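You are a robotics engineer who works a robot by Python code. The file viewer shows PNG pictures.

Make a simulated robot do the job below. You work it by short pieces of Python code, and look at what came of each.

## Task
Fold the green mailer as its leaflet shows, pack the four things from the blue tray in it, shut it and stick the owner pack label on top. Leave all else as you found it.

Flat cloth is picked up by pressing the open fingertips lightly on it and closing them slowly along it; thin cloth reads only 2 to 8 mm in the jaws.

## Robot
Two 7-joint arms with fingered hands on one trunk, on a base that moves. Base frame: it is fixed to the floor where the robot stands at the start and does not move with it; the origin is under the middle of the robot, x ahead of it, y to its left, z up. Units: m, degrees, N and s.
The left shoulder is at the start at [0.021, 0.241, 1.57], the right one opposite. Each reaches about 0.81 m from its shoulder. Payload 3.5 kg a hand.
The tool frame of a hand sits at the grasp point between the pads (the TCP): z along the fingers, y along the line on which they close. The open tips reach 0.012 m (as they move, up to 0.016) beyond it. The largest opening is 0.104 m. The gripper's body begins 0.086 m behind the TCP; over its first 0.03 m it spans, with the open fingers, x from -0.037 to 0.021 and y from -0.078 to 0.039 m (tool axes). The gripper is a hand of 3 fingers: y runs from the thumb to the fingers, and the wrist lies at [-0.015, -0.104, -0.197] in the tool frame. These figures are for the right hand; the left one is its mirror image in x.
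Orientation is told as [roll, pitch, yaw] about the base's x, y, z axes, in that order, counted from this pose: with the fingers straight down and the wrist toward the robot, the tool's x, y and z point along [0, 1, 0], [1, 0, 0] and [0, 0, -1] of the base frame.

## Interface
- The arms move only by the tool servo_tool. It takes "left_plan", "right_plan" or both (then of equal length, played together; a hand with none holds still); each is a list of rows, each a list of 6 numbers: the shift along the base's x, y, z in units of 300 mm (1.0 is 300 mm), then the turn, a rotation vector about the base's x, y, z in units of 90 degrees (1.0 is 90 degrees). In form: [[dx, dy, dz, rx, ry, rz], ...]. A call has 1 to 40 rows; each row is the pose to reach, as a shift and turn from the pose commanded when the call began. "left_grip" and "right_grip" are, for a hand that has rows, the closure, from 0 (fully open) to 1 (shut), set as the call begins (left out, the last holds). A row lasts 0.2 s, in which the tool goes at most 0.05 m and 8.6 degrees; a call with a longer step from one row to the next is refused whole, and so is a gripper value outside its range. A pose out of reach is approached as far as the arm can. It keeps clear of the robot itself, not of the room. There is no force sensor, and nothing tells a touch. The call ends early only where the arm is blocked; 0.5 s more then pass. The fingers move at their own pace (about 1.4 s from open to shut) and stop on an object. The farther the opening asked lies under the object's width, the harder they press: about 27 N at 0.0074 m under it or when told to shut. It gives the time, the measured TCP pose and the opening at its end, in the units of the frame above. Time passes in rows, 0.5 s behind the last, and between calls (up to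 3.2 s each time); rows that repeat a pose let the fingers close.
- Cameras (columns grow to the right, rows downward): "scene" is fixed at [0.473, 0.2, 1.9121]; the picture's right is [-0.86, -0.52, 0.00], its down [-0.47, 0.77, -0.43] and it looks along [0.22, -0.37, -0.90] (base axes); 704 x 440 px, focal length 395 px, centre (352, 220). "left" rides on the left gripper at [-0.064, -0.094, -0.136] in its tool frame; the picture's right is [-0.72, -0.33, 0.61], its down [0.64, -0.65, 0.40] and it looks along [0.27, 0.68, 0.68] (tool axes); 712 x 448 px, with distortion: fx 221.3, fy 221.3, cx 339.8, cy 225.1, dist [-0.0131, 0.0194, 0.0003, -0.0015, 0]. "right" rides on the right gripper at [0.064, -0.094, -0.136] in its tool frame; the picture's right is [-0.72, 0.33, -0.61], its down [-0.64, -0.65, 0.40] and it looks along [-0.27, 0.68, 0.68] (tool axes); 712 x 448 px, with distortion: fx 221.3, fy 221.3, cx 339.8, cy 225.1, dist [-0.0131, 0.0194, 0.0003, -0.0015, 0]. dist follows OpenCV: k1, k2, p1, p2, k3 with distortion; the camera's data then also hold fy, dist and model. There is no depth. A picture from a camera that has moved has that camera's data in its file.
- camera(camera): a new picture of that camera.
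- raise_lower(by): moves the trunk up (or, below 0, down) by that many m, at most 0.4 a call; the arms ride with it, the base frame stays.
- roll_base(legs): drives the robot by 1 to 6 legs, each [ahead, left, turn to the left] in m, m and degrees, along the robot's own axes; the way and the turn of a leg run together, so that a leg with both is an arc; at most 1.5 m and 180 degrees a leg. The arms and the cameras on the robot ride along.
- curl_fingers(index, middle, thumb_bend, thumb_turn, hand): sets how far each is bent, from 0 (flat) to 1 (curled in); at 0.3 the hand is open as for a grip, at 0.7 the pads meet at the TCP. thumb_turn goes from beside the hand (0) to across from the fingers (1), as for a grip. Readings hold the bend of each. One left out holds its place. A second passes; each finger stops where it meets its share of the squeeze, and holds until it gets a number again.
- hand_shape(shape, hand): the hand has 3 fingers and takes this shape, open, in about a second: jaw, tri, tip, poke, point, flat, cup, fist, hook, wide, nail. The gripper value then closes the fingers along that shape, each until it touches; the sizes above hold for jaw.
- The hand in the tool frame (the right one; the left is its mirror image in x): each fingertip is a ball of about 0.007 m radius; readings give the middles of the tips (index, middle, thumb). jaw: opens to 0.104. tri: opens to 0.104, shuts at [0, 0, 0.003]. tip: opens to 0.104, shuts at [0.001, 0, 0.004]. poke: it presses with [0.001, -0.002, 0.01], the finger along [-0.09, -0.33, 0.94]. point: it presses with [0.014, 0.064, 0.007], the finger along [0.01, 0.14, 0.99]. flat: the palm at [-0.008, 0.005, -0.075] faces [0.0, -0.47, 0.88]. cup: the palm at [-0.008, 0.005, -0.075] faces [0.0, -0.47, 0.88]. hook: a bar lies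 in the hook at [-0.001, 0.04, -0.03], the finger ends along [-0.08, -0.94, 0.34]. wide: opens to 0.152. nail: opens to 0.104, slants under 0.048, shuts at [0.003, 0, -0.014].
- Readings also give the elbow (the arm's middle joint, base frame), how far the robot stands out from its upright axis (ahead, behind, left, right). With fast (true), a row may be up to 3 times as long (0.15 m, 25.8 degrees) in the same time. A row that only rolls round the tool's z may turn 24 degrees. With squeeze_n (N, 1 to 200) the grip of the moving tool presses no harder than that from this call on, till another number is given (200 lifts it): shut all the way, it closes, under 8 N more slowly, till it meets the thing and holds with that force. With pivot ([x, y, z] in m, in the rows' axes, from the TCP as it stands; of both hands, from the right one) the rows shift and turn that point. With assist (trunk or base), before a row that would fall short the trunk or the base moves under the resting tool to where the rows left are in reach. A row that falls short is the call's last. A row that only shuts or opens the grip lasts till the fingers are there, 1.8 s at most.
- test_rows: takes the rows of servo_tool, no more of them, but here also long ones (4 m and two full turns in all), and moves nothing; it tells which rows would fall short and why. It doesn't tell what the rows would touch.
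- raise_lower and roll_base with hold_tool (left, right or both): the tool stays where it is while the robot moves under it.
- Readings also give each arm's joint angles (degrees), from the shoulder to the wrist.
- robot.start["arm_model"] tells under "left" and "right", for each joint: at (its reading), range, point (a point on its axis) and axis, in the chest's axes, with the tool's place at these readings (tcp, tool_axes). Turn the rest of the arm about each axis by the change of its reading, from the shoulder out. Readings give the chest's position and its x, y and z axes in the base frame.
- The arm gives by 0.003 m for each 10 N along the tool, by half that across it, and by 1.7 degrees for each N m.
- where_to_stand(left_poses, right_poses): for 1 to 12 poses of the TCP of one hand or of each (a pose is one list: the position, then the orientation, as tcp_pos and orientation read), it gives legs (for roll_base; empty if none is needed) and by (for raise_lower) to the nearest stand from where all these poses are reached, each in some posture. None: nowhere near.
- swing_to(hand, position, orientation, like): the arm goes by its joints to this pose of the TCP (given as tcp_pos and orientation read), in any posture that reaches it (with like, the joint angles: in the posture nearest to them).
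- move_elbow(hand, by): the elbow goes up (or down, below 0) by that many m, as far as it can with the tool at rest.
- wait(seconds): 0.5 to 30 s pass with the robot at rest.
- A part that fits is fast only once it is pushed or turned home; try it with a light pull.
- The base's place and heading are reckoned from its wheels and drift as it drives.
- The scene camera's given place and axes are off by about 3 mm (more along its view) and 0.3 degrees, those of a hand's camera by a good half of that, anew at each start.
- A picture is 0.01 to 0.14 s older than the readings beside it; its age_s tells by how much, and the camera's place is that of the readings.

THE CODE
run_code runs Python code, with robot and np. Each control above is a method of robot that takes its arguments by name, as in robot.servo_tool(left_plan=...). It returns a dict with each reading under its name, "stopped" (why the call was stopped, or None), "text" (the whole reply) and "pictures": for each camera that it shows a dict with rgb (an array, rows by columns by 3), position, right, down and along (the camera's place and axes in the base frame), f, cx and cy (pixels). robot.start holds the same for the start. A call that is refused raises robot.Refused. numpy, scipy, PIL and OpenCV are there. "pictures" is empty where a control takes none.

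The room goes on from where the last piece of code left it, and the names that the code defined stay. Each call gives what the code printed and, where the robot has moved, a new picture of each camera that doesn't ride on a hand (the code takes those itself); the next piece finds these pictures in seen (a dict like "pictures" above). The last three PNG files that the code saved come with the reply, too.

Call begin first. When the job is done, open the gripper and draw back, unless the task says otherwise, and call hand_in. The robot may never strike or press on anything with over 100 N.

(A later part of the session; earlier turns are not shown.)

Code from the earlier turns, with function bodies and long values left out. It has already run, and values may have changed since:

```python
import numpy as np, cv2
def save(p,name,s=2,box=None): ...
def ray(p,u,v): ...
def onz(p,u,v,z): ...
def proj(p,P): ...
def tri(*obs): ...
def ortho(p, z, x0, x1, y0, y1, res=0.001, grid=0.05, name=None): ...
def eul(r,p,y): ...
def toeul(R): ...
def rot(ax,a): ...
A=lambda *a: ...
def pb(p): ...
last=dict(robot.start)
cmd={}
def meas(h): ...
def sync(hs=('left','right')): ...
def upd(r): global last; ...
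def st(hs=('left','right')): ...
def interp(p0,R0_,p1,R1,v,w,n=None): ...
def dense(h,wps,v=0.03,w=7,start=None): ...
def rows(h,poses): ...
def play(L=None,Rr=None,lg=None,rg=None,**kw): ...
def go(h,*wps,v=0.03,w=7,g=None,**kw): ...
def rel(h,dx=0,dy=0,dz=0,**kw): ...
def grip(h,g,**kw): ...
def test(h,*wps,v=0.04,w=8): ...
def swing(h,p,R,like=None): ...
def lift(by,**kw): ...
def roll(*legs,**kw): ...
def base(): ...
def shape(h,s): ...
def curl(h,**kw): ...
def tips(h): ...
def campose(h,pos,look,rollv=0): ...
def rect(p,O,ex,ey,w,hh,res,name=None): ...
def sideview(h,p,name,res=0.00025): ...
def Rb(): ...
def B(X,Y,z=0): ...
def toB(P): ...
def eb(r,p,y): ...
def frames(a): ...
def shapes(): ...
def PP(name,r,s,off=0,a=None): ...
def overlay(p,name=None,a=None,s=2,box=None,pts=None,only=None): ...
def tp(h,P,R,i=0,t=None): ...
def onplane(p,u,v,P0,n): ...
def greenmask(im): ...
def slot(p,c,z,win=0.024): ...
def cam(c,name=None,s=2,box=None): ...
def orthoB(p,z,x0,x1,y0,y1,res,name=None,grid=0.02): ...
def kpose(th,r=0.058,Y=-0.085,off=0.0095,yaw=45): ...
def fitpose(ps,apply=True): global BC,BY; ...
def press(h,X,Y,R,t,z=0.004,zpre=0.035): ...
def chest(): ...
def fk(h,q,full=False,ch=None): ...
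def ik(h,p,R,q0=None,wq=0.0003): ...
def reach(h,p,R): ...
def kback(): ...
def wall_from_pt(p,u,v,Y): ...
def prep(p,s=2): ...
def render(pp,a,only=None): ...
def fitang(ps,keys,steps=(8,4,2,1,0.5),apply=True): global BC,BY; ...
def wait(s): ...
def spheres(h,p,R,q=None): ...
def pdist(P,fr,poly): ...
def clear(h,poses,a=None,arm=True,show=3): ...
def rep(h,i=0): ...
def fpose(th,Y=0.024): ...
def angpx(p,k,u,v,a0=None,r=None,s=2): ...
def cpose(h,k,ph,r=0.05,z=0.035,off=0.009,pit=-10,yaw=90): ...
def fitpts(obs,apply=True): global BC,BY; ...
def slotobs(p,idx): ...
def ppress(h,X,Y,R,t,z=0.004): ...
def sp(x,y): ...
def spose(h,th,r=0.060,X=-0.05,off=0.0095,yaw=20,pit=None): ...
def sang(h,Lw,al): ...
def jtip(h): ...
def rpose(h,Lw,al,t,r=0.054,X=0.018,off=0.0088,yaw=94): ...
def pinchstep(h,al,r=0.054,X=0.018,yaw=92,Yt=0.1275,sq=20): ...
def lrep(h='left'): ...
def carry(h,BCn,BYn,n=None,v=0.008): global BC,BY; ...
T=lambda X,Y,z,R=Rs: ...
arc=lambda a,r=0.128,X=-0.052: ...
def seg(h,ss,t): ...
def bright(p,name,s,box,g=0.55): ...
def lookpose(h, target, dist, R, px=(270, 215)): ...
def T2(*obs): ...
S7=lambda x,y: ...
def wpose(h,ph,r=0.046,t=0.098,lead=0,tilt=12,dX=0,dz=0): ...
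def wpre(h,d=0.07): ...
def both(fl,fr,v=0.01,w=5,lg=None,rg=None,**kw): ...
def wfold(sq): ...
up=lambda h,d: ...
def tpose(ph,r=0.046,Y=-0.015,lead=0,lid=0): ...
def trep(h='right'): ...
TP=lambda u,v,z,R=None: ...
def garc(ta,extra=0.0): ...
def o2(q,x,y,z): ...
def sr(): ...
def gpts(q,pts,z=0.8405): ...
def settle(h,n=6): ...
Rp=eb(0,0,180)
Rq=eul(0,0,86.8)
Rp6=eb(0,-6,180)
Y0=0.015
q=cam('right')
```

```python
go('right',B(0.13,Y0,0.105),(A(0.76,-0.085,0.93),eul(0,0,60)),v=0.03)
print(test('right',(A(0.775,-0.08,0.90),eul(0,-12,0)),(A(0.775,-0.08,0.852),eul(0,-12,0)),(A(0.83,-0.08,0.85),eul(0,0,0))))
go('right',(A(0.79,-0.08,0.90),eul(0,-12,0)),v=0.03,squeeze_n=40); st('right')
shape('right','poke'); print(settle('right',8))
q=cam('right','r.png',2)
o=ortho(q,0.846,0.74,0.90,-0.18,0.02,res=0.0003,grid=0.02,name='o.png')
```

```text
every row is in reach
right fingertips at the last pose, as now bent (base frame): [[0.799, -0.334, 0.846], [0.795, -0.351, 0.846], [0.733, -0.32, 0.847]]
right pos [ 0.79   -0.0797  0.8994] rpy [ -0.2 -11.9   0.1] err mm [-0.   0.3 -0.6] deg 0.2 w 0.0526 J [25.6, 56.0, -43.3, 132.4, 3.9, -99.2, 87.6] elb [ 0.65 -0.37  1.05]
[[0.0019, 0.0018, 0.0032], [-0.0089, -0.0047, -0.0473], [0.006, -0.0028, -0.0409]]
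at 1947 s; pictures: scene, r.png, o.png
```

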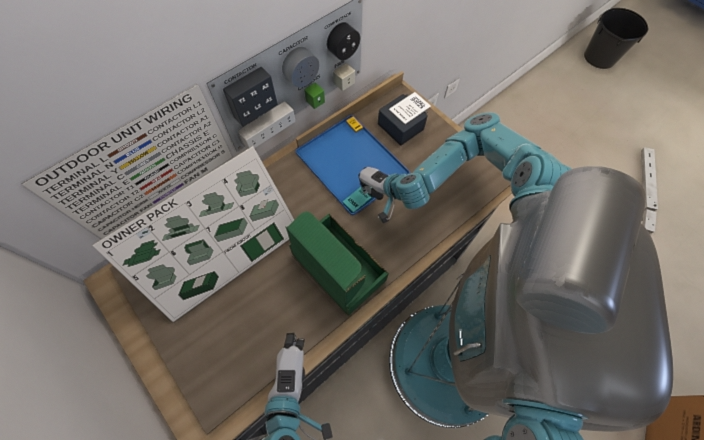

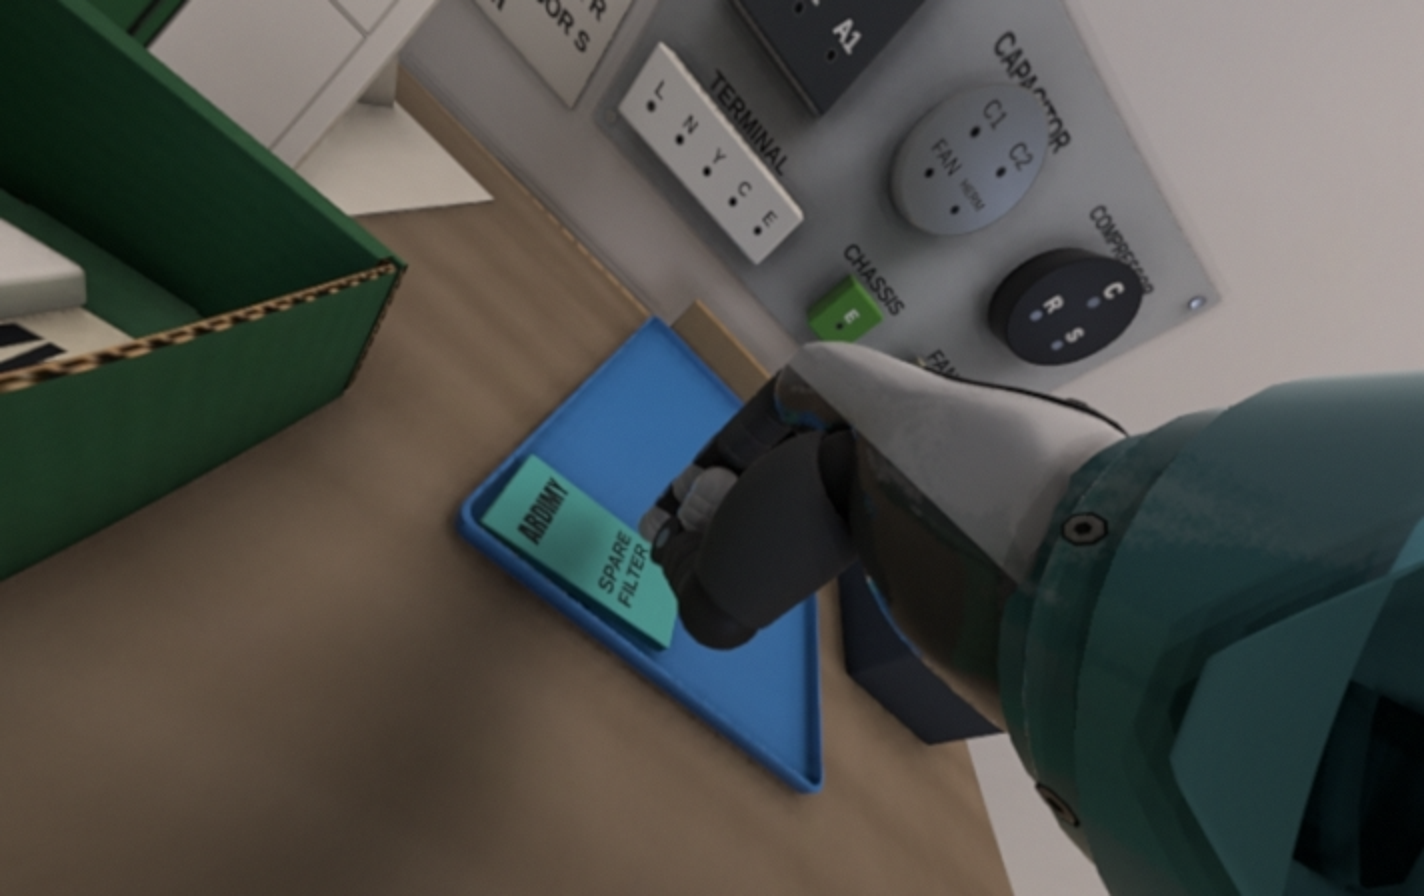

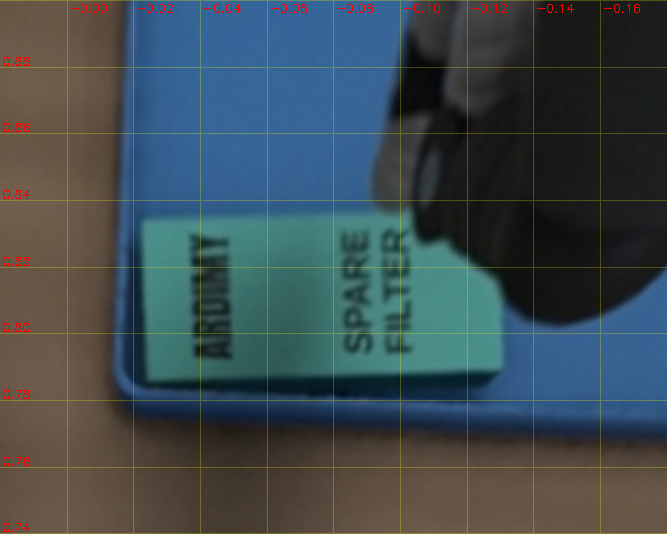

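```python
TI=np.array(last['right_fingertips'][0]); Rh=eul(0,-12,0)
go('right',tp('right',(0.779,-0.076,0.865),Rh,t=TI),v=0.012); go('right',tp('right',(0.779,-0.076,0.8505),Rh,t=TI),v=0.003); sr()
go('right',tp('right',(0.786,-0.076,0.8485),Rh,t=TI),tp('right',(0.795,-0.077,0.846),Rh,t=TI),v=0.002); sr()
go('right',tp('right',(0.825,-0.084,0.846),Rh,t=TI),v=0.005); sr()
go('right',tp('right',(0.818,-0.084,0.85),Rh,t=TI),tp('right',(0.83,-0.084,0.90),Rh,t=TI),v=0.012)
shape('right','jaw'); settle('right')
go('right',(A(0.85,-0.085,0.90),eul(0,0,0)),v=0.012,g=0.25); st('right')
q=cam('right','r.png',2)
o=ortho(q,0.846,0.76,0.92,-0.18,0.02,res=0.0003,grid=0.02,name='o.png')
```

```text
err [0.  0.7 1.4] [ -0.1 -11.9   0.2] [[0.779, -0.0753, 0.8519], [0.7623, -0.0861, 0.9], [0.7654, -0.0712, 0.8941]] [[0.0019, 0.0018, 0.0032], [-0.0089, -0.0047, -0.0473], [0.006, -0.0028, -0.0409]] [0.71, 0.93, 1.0, 1.0]
err [ 0.3  0.  -0.2] [ -0.1 -11.8   0.2] [[0.7953, -0.077, 0.8458], [0.7786, -0.0878, 0.894], [0.7818, -0.0729, 0.8881]] [[0.0019, 0.0018, 0.0032], [-0.0089, -0.0047, -0.0473], [0.006, -0.0028, -0.0409]] [0.71, 0.93, 1.0, 1.0]
err [ 0.2 -0.6 -0.3] [ -0.1 -11.8   0.2] [[0.8251, -0.0846, 0.8457], [0.8085, -0.0954, 0.8939], [0.8116, -0.0805, 0.888]] [[0.0019, 0.0018, 0.0032], [-0.0089, -0.0047, -0.0473], [0.006, -0.0028, -0.0409]] [0.71, 0.93, 1.0, 1.0]
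right pos [ 0.85   -0.0862  0.8992] rpy [-0.1  0.4  0.4] err mm [ 0.  -1.2 -0.8] deg 0.6 w 0.0759 J [32.8, 57.8, -35.6, 117.3, 26.2, -90.3, 76.3] elb [ 0.67 -0.37  1.07]
at 1958 s; pictures: scene, r.png, o.png
```

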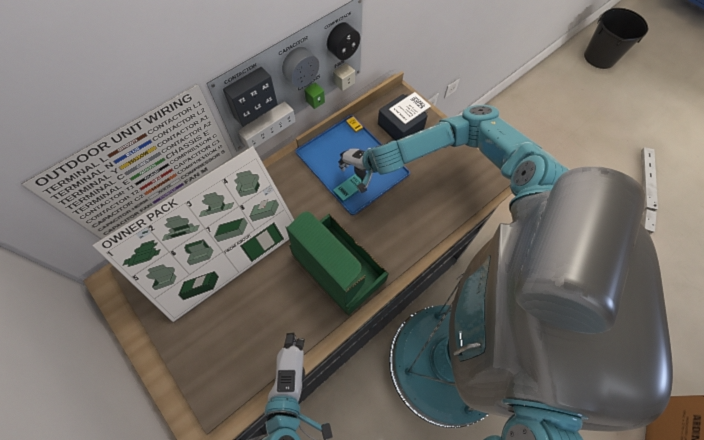

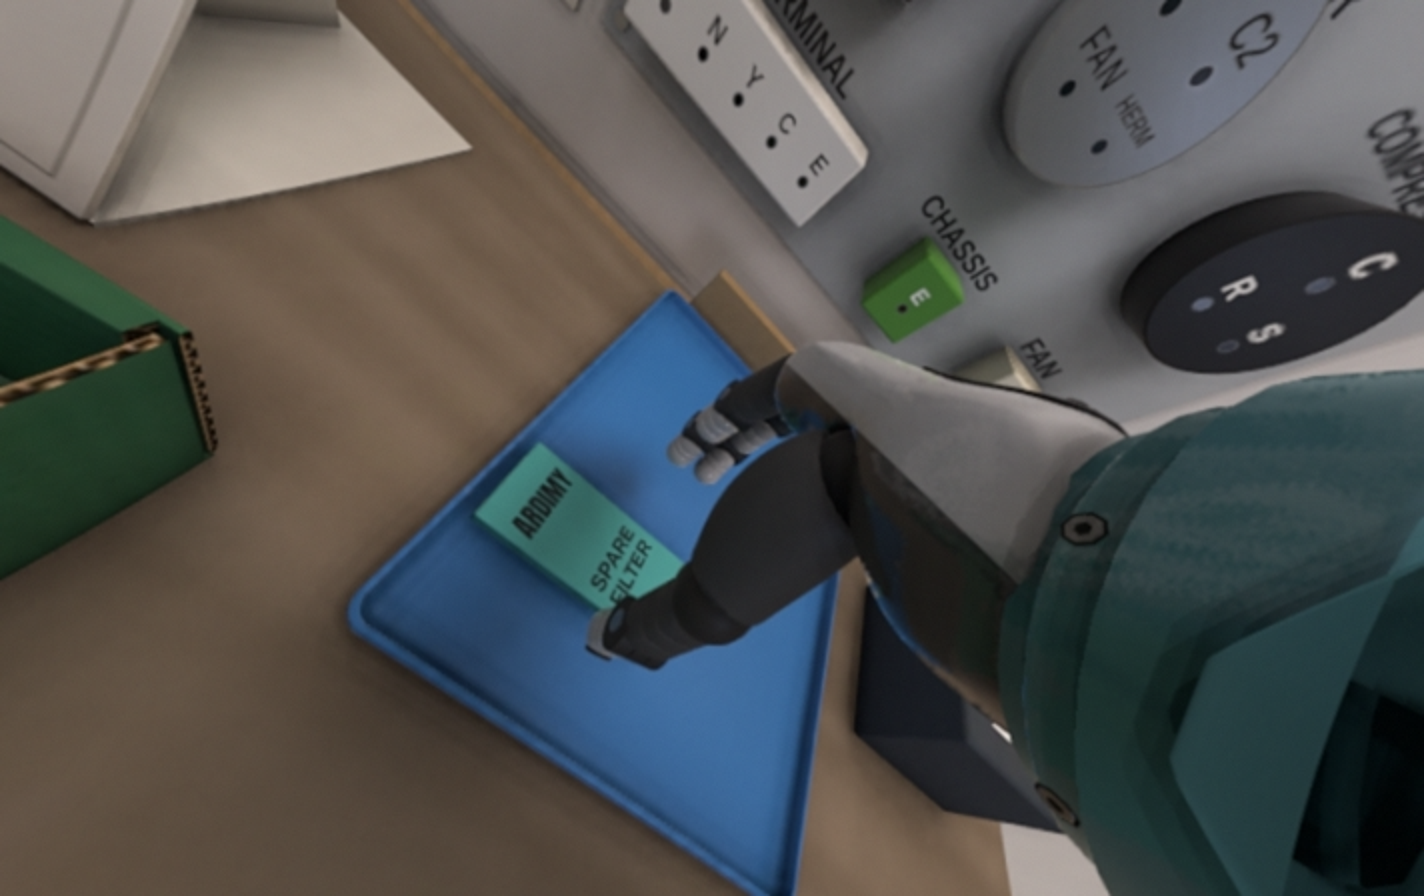

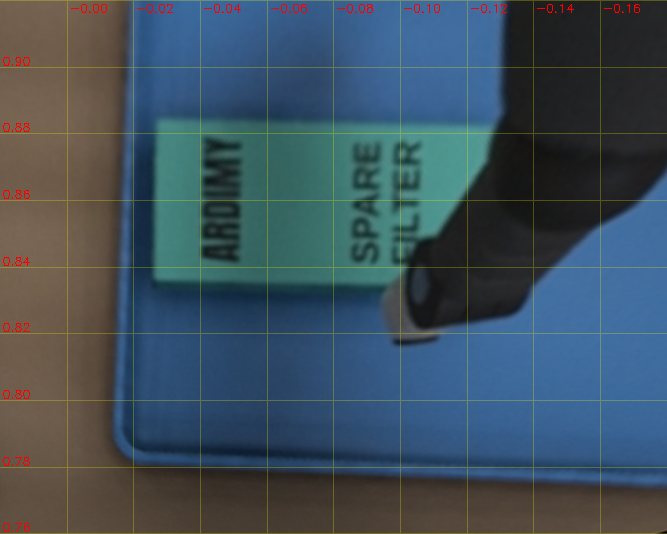

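```python
Rq=eul(0,0,-1.2)
go('right',(A(0.858,-0.078,0.865),Rq),v=0.012,g=0.35); go('right',(A(0.858,-0.078,0.8478),Rq),v=0.004); sr()
grip('right',1.0,squeeze_n=10); settle('right'); sr(); print(last['right_grip_width'])
go('right',cmd['right'][0]+A(0,0,0.02),v=0.005); sr(); print(last['right_grip_width'])
q=cam('right','r.png',2)
```

```text
err [-0.5 -0.5  0.2] [-0.1  0.2 -1. ] [[0.8977, -0.0735, 0.8433], [0.8985, -0.0905, 0.8443], [0.8158, -0.0777, 0.8451]] [[0.0057, 0.0402, 0.0045], [-0.0112, 0.0413, 0.0036], [0.0001, -0.0417, 0.003]] [0.44, 0.44, 0.44, 0.99]
err [-0.6 -0.8  0.3] [-0.1  0.2 -1. ] [[0.8863, -0.0735, 0.844], [0.8853, -0.0914, 0.8441], [0.8255, -0.079, 0.8459]] [[0.0058, 0.0288, 0.004], [-0.0121, 0.0281, 0.0039], [-0.0008, -0.0319, 0.0023]] [0.54, 0.54, 0.52, 1.0]
0.0434
err [ 1.1 -0.5  0.9] [-0.1  0.2 -1. ] [[0.888, -0.0732, 0.8646], [0.887, -0.0911, 0.8647], [0.8272, -0.0788, 0.8665]] [[0.0058, 0.0288, 0.004], [-0.0121, 0.0281, 0.0039], [-0.0008, -0.0319, 0.0023]] [0.54, 0.54, 0.52, 1.0]
0.0433
at 1965 s; pictures: scene, r.png
```

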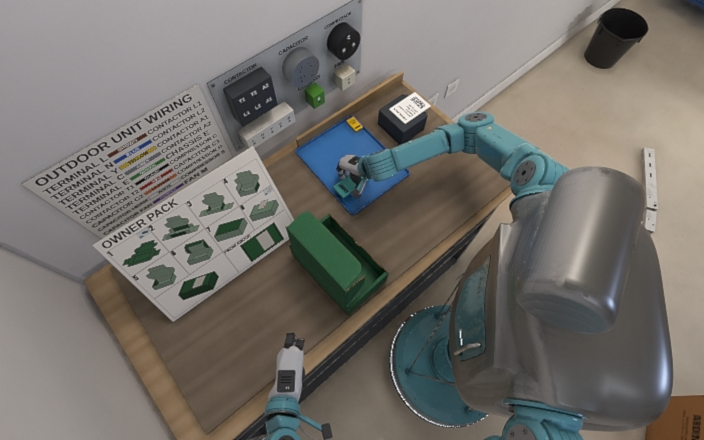

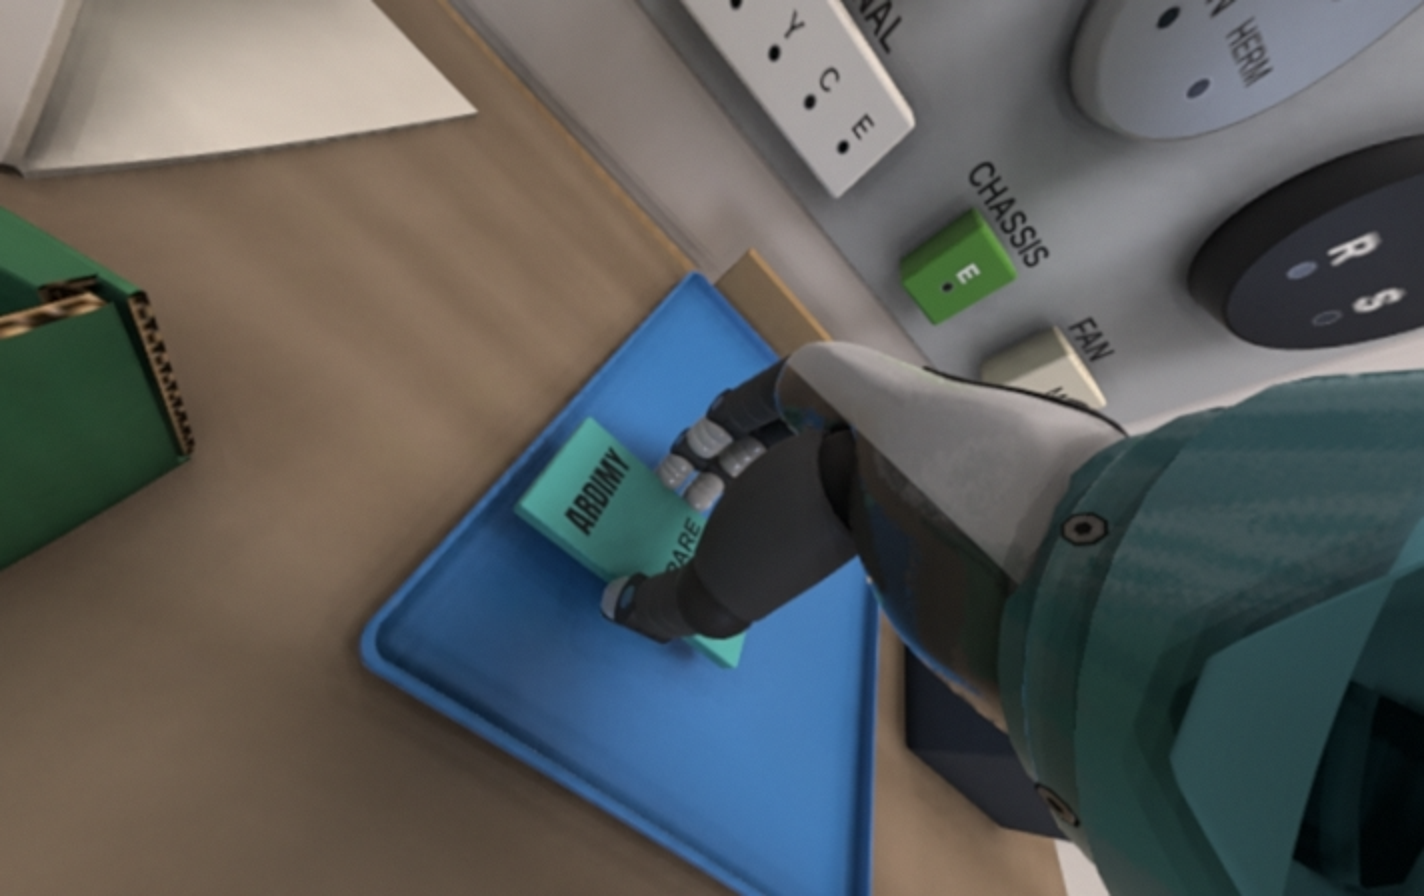

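```python
Y0=0.018
go('right',cmd['right'][0]+A(0,0,0.04),(A(0.77,-0.07,0.935),eul(0,0,60)),(B(0.13,Y0,0.105),Rp),v=0.025); print(last['right_grip_width'])
Rp3=eb(0,-4,180)
go('right',(B(0.03,Y0,0.10),Rp3),B(0.004,Y0,0.085),v=0.02); st('right')
q=cam('right'); overlay(q,'r.png',s=2,pts=[B(-0.009+a,0.015+b,0.0245) for a in(-0.021,0.021) for b in (-0.07,0.07)])
```

```text
0.0433
right pos [0.6994 0.1153 0.9162] rpy [-0.2 -3.7 91.6] err mm [0.5 0.6 0.2] deg 0.4 w 0.0434 J [47.3, 41.1, -48.5, 111.0, 59.6, -64.3, -2.5] elb [ 0.69 -0.27  1.05]
at 1970 s; pictures: scene, r.png
```

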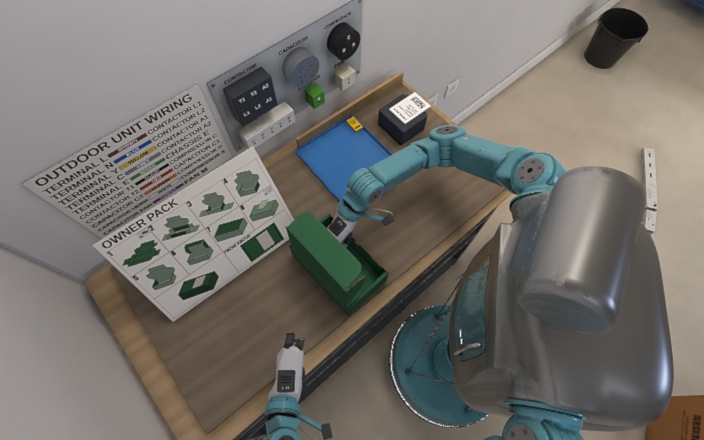

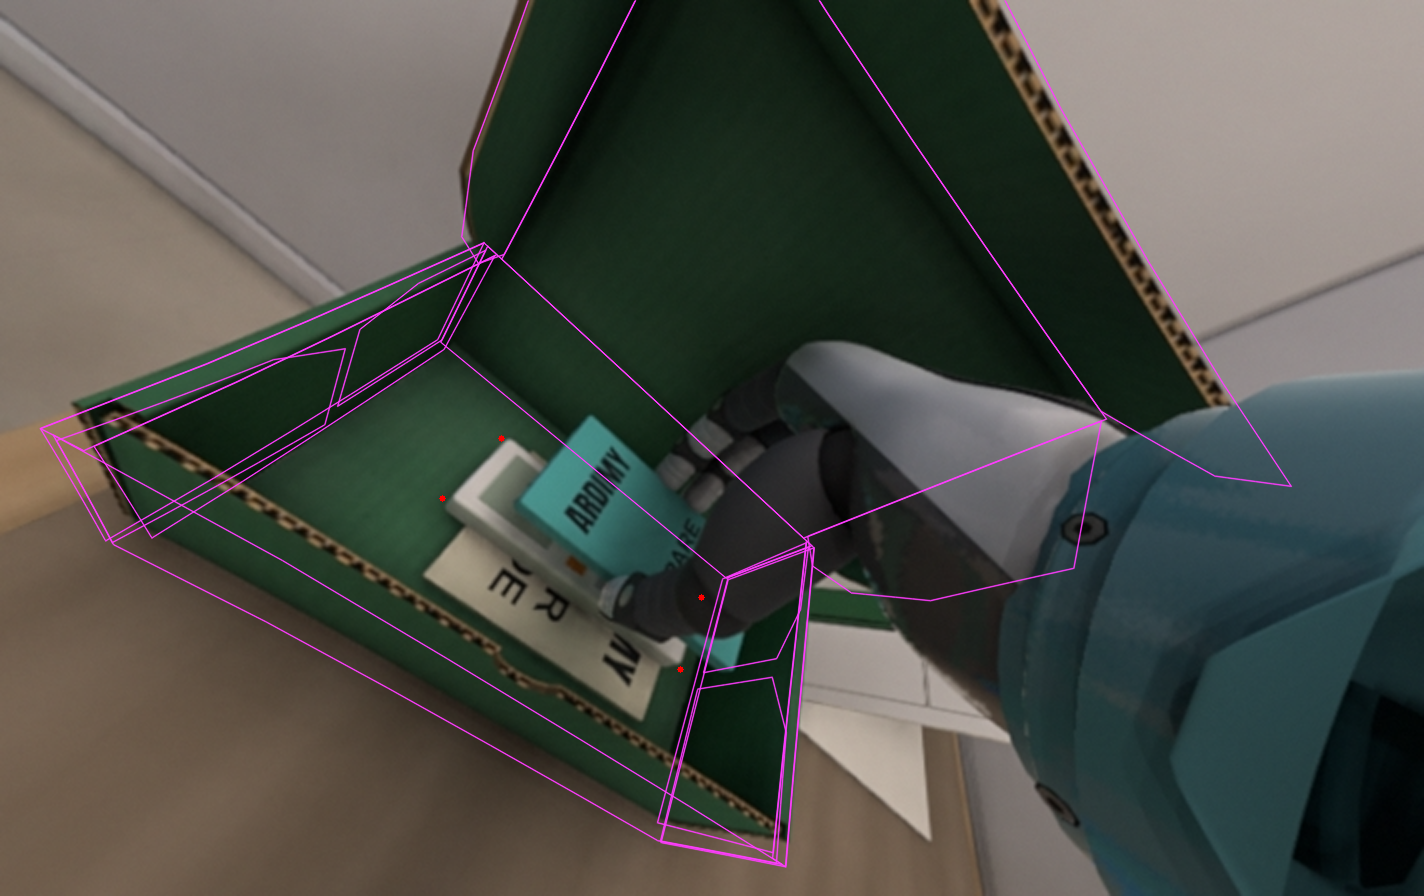

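```python
go('right',B(-0.007,Y0,0.06),v=0.01); go('right',B(-0.008,Y0,0.039),v=0.005); sr()
grip('right',0.42); settle('right'); sr()
go('right',B(-0.007,Y0,0.058),v=0.006)
go('right',B(0.004,Y0,0.075),B(0.02,Y0,0.095),(B(0.05,Y0,0.105),Rp),v=0.02)
q=cam('right'); overlay(q,'r.png',s=2); qA=q
go('right',B(0.13,Y0,0.105),v=0.03); qB=cam('right','r2.png',2)
```

```text
err [ 0.6 -1.1 -0.4] [ 0.  -3.7 91.6] [[0.6926, 0.1545, 0.8675], [0.7106, 0.1543, 0.8675], [0.7002, 0.0935, 0.8635]] [[0.0058, 0.0288, 0.004], [-0.0121, 0.0281, 0.0039], [0.0, -0.0325, 0.004]] [0.54, 0.54, 0.52, 1.0]
err [ 0.5 -1.1 -0.7] [-0.  -3.8 91.6] [[0.6929, 0.1626, 0.868], [0.7097, 0.1631, 0.8683], [0.7, 0.0874, 0.8634]] [[0.0052, 0.0369, 0.0038], [-0.0116, 0.037, 0.0035], [0.0002, -0.0386, 0.0033]] [0.47, 0.47, 0.47, 1.0]
at 1978 s; pictures: scene, r.png, r2.png
```

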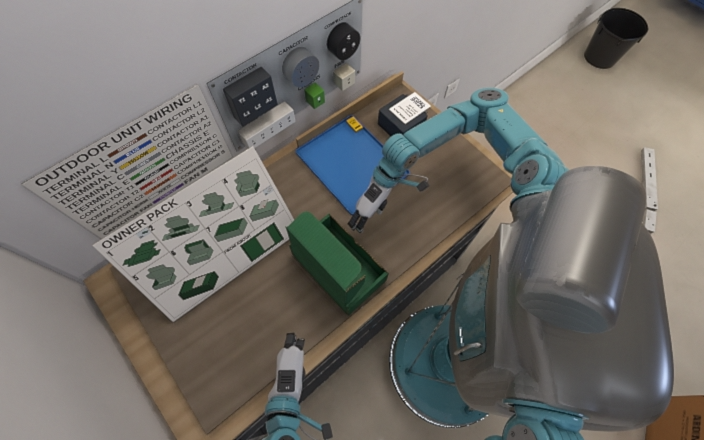

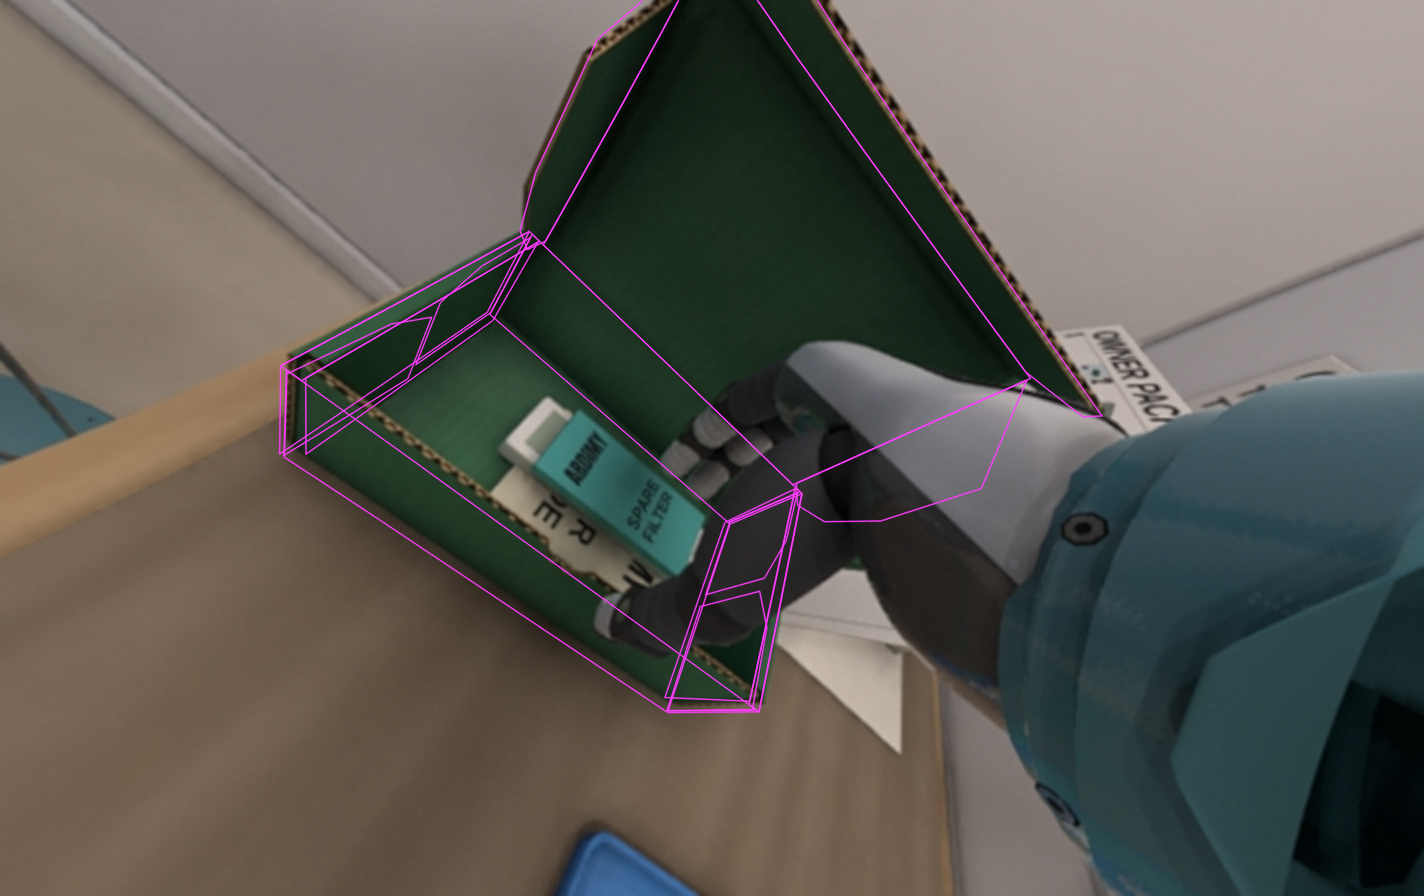

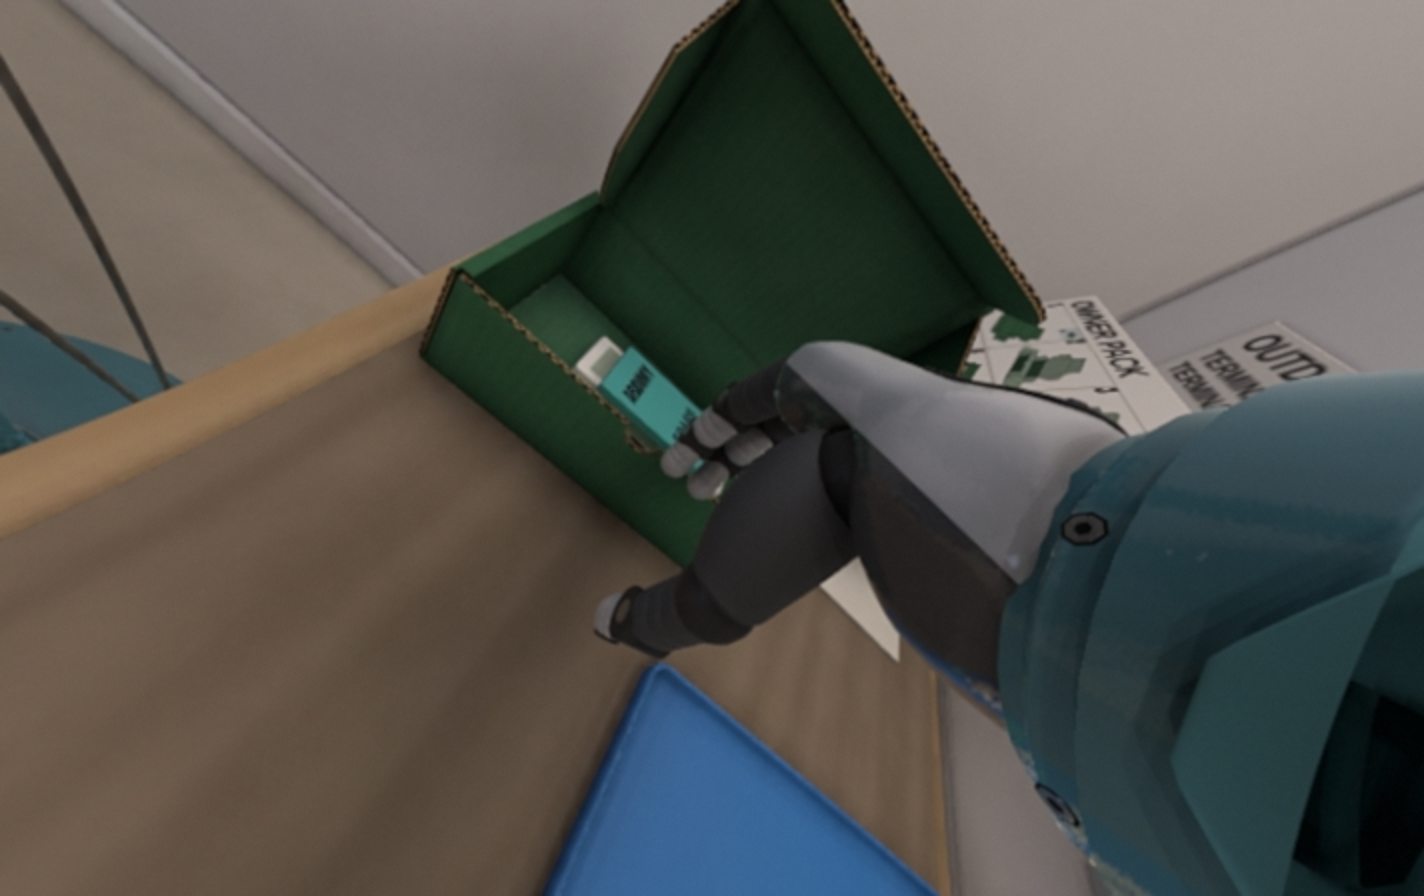

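```python
Rq=eul(0,-6,-2.5)
print(reach('right',A(1.024,-0.24,0.85),Rq))
print(test('right',(A(0.80,-0.10,0.94),eul(0,0,50)),(A(0.985,-0.225,0.91),Rq),A(1.024,-0.24,0.89),A(1.024,-0.24,0.85)))
go('right',(A(0.80,-0.10,0.94),eul(0,0,50)),(A(0.975,-0.20,0.90),Rq),v=0.03,g=0.38); st('right')
q=cam('right','r.png',2); q1=q
go('right',A(0.99,-0.17,0.88),v=0.02); q2=cam('right','r2.png',2)
```

```text
0.493
every row is in reach
right fingertips at the last pose, as now bent (base frame): [[0.938, -0.549, 0.849], [0.933, -0.565, 0.85], [0.866, -0.529, 0.843]]
right pos [ 0.9752 -0.2011  0.9006] rpy [ 0.  -5.5 -2.2] err mm [ 0.2 -1.1  0.6] deg 0.6 w 0.065 J [30.1, 71.4, -33.3, 96.1, 33.0, -62.3, 67.7] elb [ 0.66 -0.41  1.13]
at 1982 s; pictures: scene, r.png, r2.png
```

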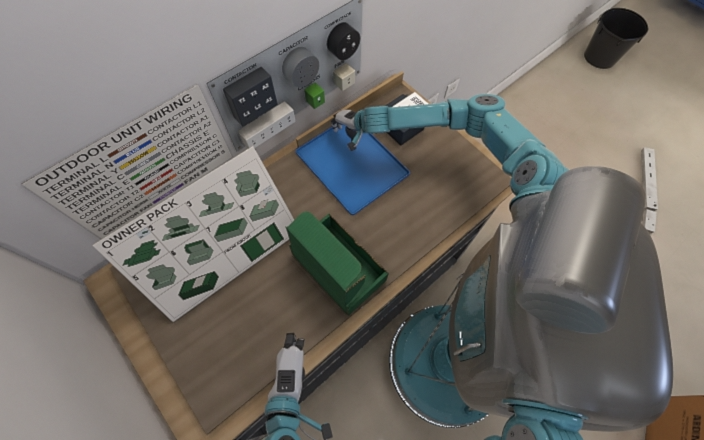

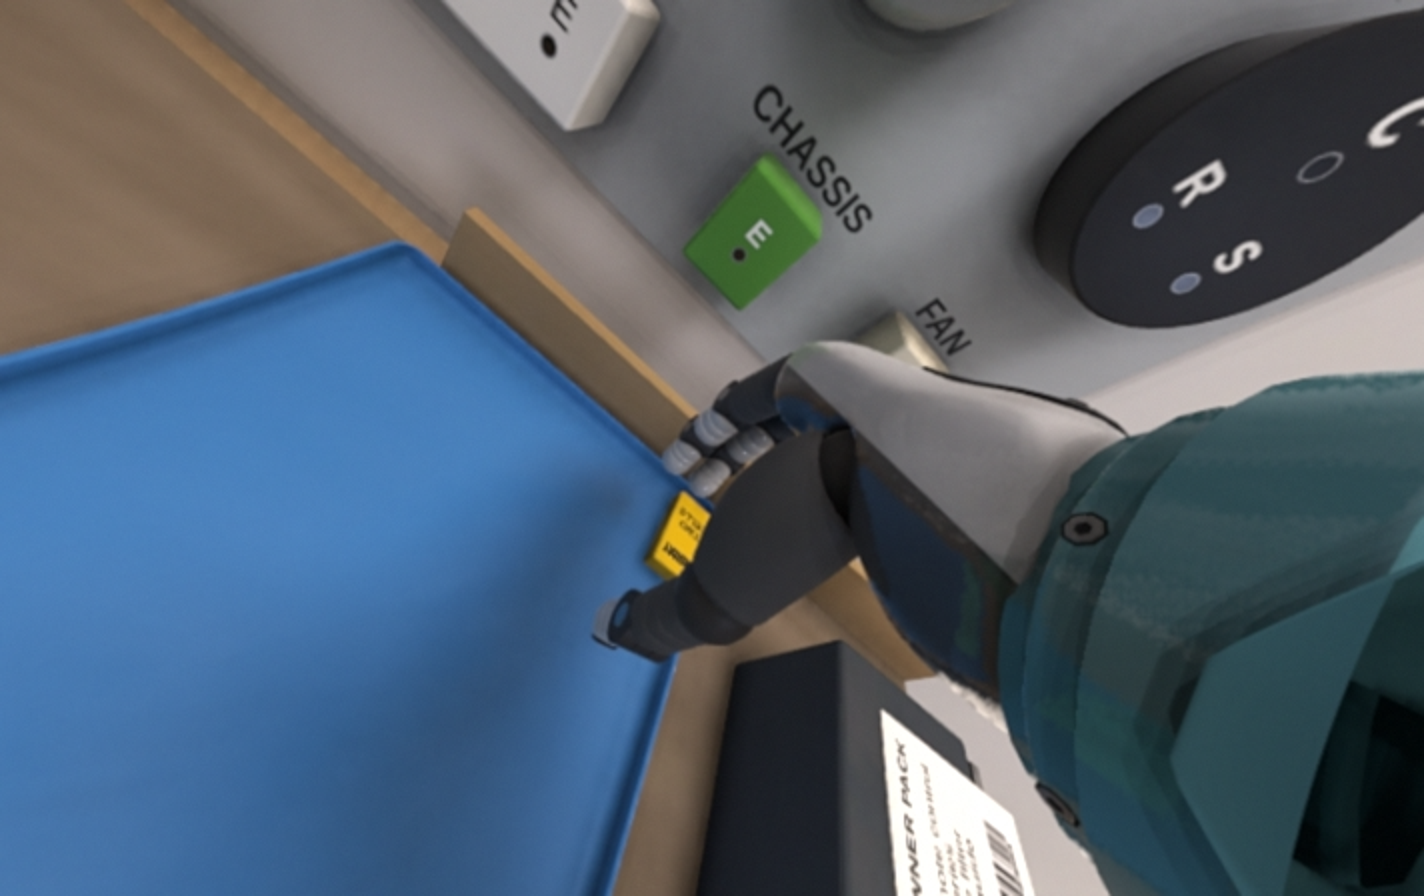

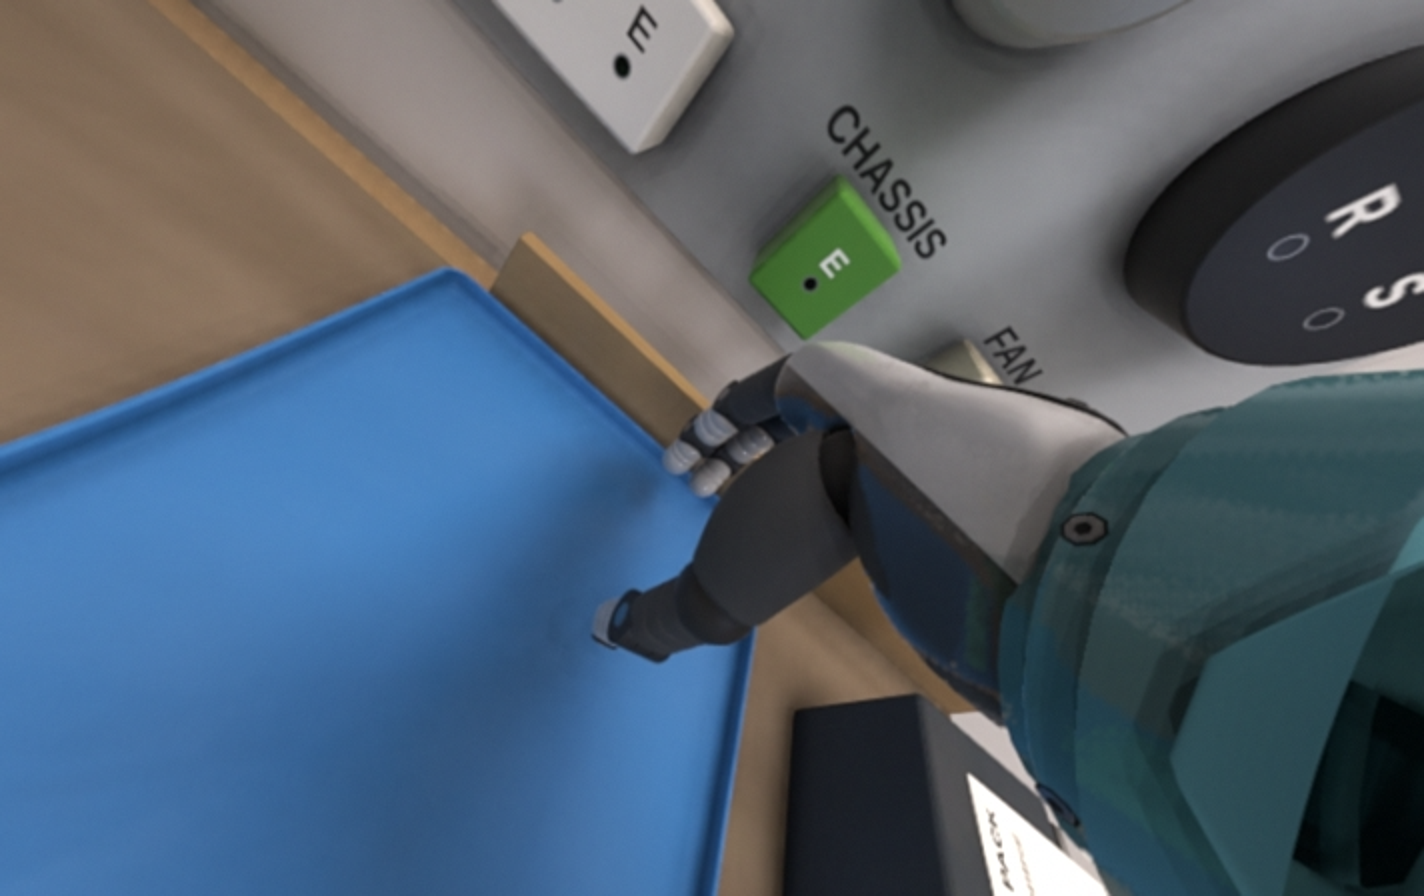

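```python
print('splash top front corner',T2((q1,470,209),(q2,524,233)),'bottom',T2((q1,441,266),(q2,489,291)))
go('right',A(1.0,-0.245,0.895),v=0.02); st('right'); q3=cam('right','r.png',3,(230,170,420,380))
o=ortho(q3,0.849,0.96,1.10,-0.30,-0.18,res=0.0002,grid=0.02,name='o.png')
```

```text
splash top front corner (array([ 1.0831, -0.0479,  0.8827]), [0.6, 0.6]) bottom (array([ 1.0779, -0.0482,  0.8466]), [0.8, 0.8])
right pos [ 0.9995 -0.2458  0.8951] rpy [ 0.1 -5.7 -2.3] err mm [-0.5 -0.8  0.1] deg 0.4 w 0.065 J [27.1, 74.6, -31.7, 88.6, 38.0, -53.4, 62.1] elb [ 0.66 -0.43  1.14]
at 1983 s; pictures: scene, r.png, o.png
```

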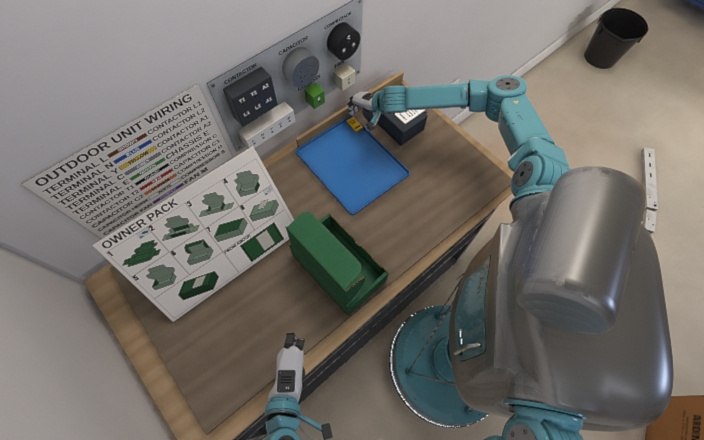

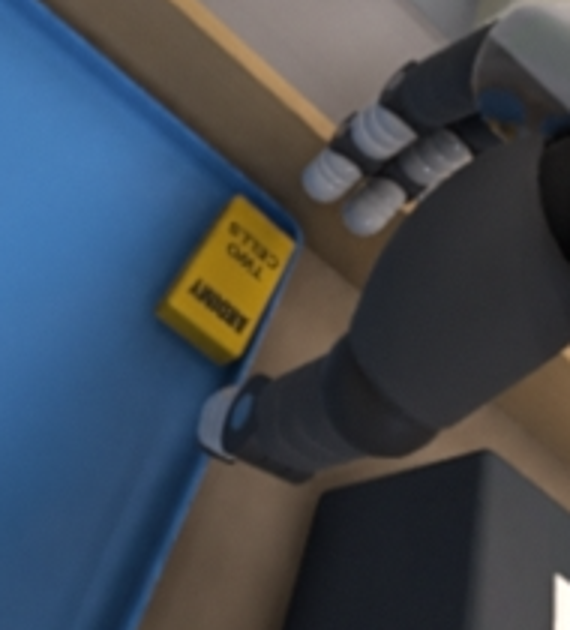

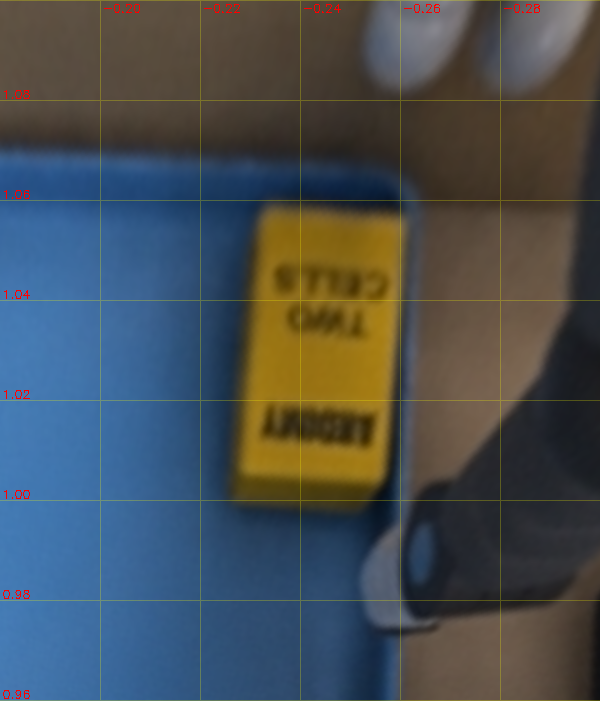

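```python
grip('right',0.38,squeeze_n=40); shape('right','poke'); print(settle('right',8))
TI=np.array(last['right_fingertips'][0]); Rh=eul(0,-6,0)
go('right',tp('right',(1.028,-0.2675,0.868),Rh,t=TI),v=0.012); go('right',tp('right',(1.028,-0.2675,0.8515),Rh,t=TI),v=0.003); sr()
q=cam('right','r.png',3,(230,170,420,380))
go('right',tp('right',(1.028,-0.258,0.8505),Rh,t=TI),tp('right',(1.027,-0.250,0.846),Rh,t=TI),v=0.002); sr()
q=cam('right','r2.png',3,(230,170,420,380))
```

```text
[[0.0023, 0.0004, 0.0032], [-0.0088, -0.004, -0.047], [0.0061, -0.0034, -0.0412]]
err [ 0.4 -0.4  2. ] [-0.  -6.2 -0.1] [[1.0284, -0.2679, 0.8535], [1.0186, -0.279, 0.9029], [1.0199, -0.2641, 0.8972]] [[0.0023, 0.0004, 0.0032], [-0.0088, -0.004, -0.047], [0.0061, -0.0034, -0.0412]] [0.71, 0.93, 1.0, 1.0]
err [ 1.3  0.9 -1.4] [-0.1 -6.   0.1] [[1.029, -0.25, 0.8445], [1.0187, -0.2602, 0.894], [1.0198, -0.2453, 0.8883]] [[0.0014, 0.0011, 0.0033], [-0.0088, -0.004, -0.047], [0.0061, -0.0034, -0.0412]] [0.71, 0.93, 1.0, 1.0]
at 1992 s; pictures: scene, r.png, r2.png
```

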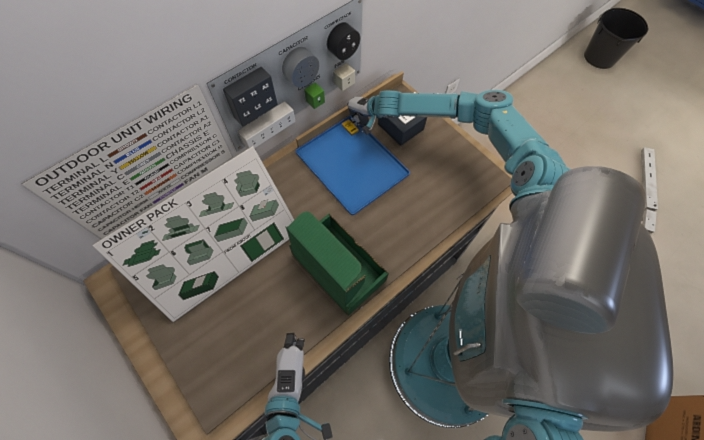

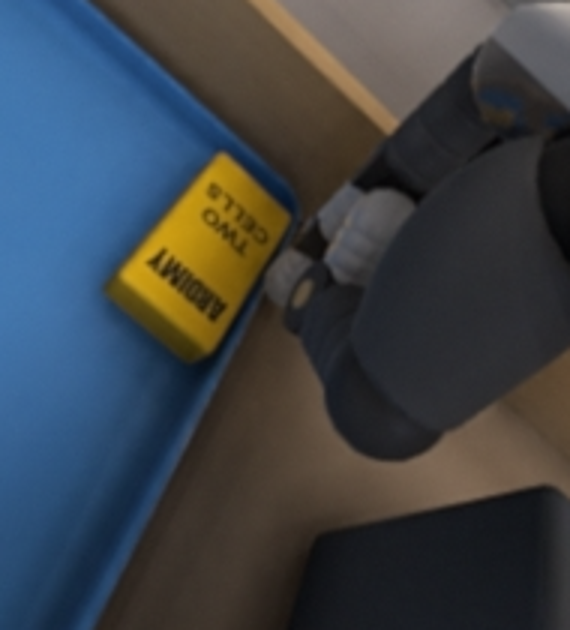

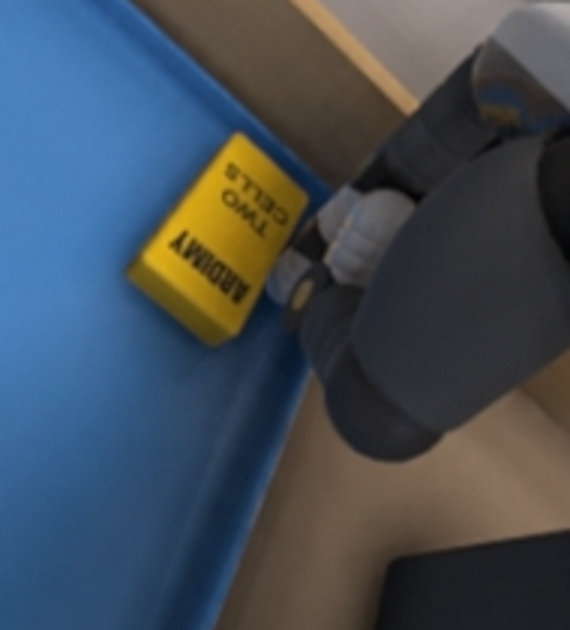

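```python
go('right',tp('right',(1.005,-0.195,0.847),Rh,t=TI),v=0.006); sr()
go('right',tp('right',(1.005,-0.202,0.85),Rh,t=TI),tp('right',(0.995,-0.202,0.89),Rh,t=TI),v=0.012)
q=cam('right','r.png',2)
o=ortho(q,0.8475,0.94,1.08,-0.24,-0.10,res=0.0002,grid=0.02,name='o.png')
```

```text
err [ 0.3 -0.9 -0.2] [ 0.  -6.1  0.1] [[1.006, -0.1968, 0.8467], [0.9956, -0.207, 0.8962], [0.9968, -0.1921, 0.8905]] [[0.0014, 0.0011, 0.0033], [-0.0088, -0.004, -0.047], [0.0061, -0.0034, -0.0412]] [0.71, 0.93, 1.0, 1.0]
at 1996 s; pictures: scene, r.png, o.png
```

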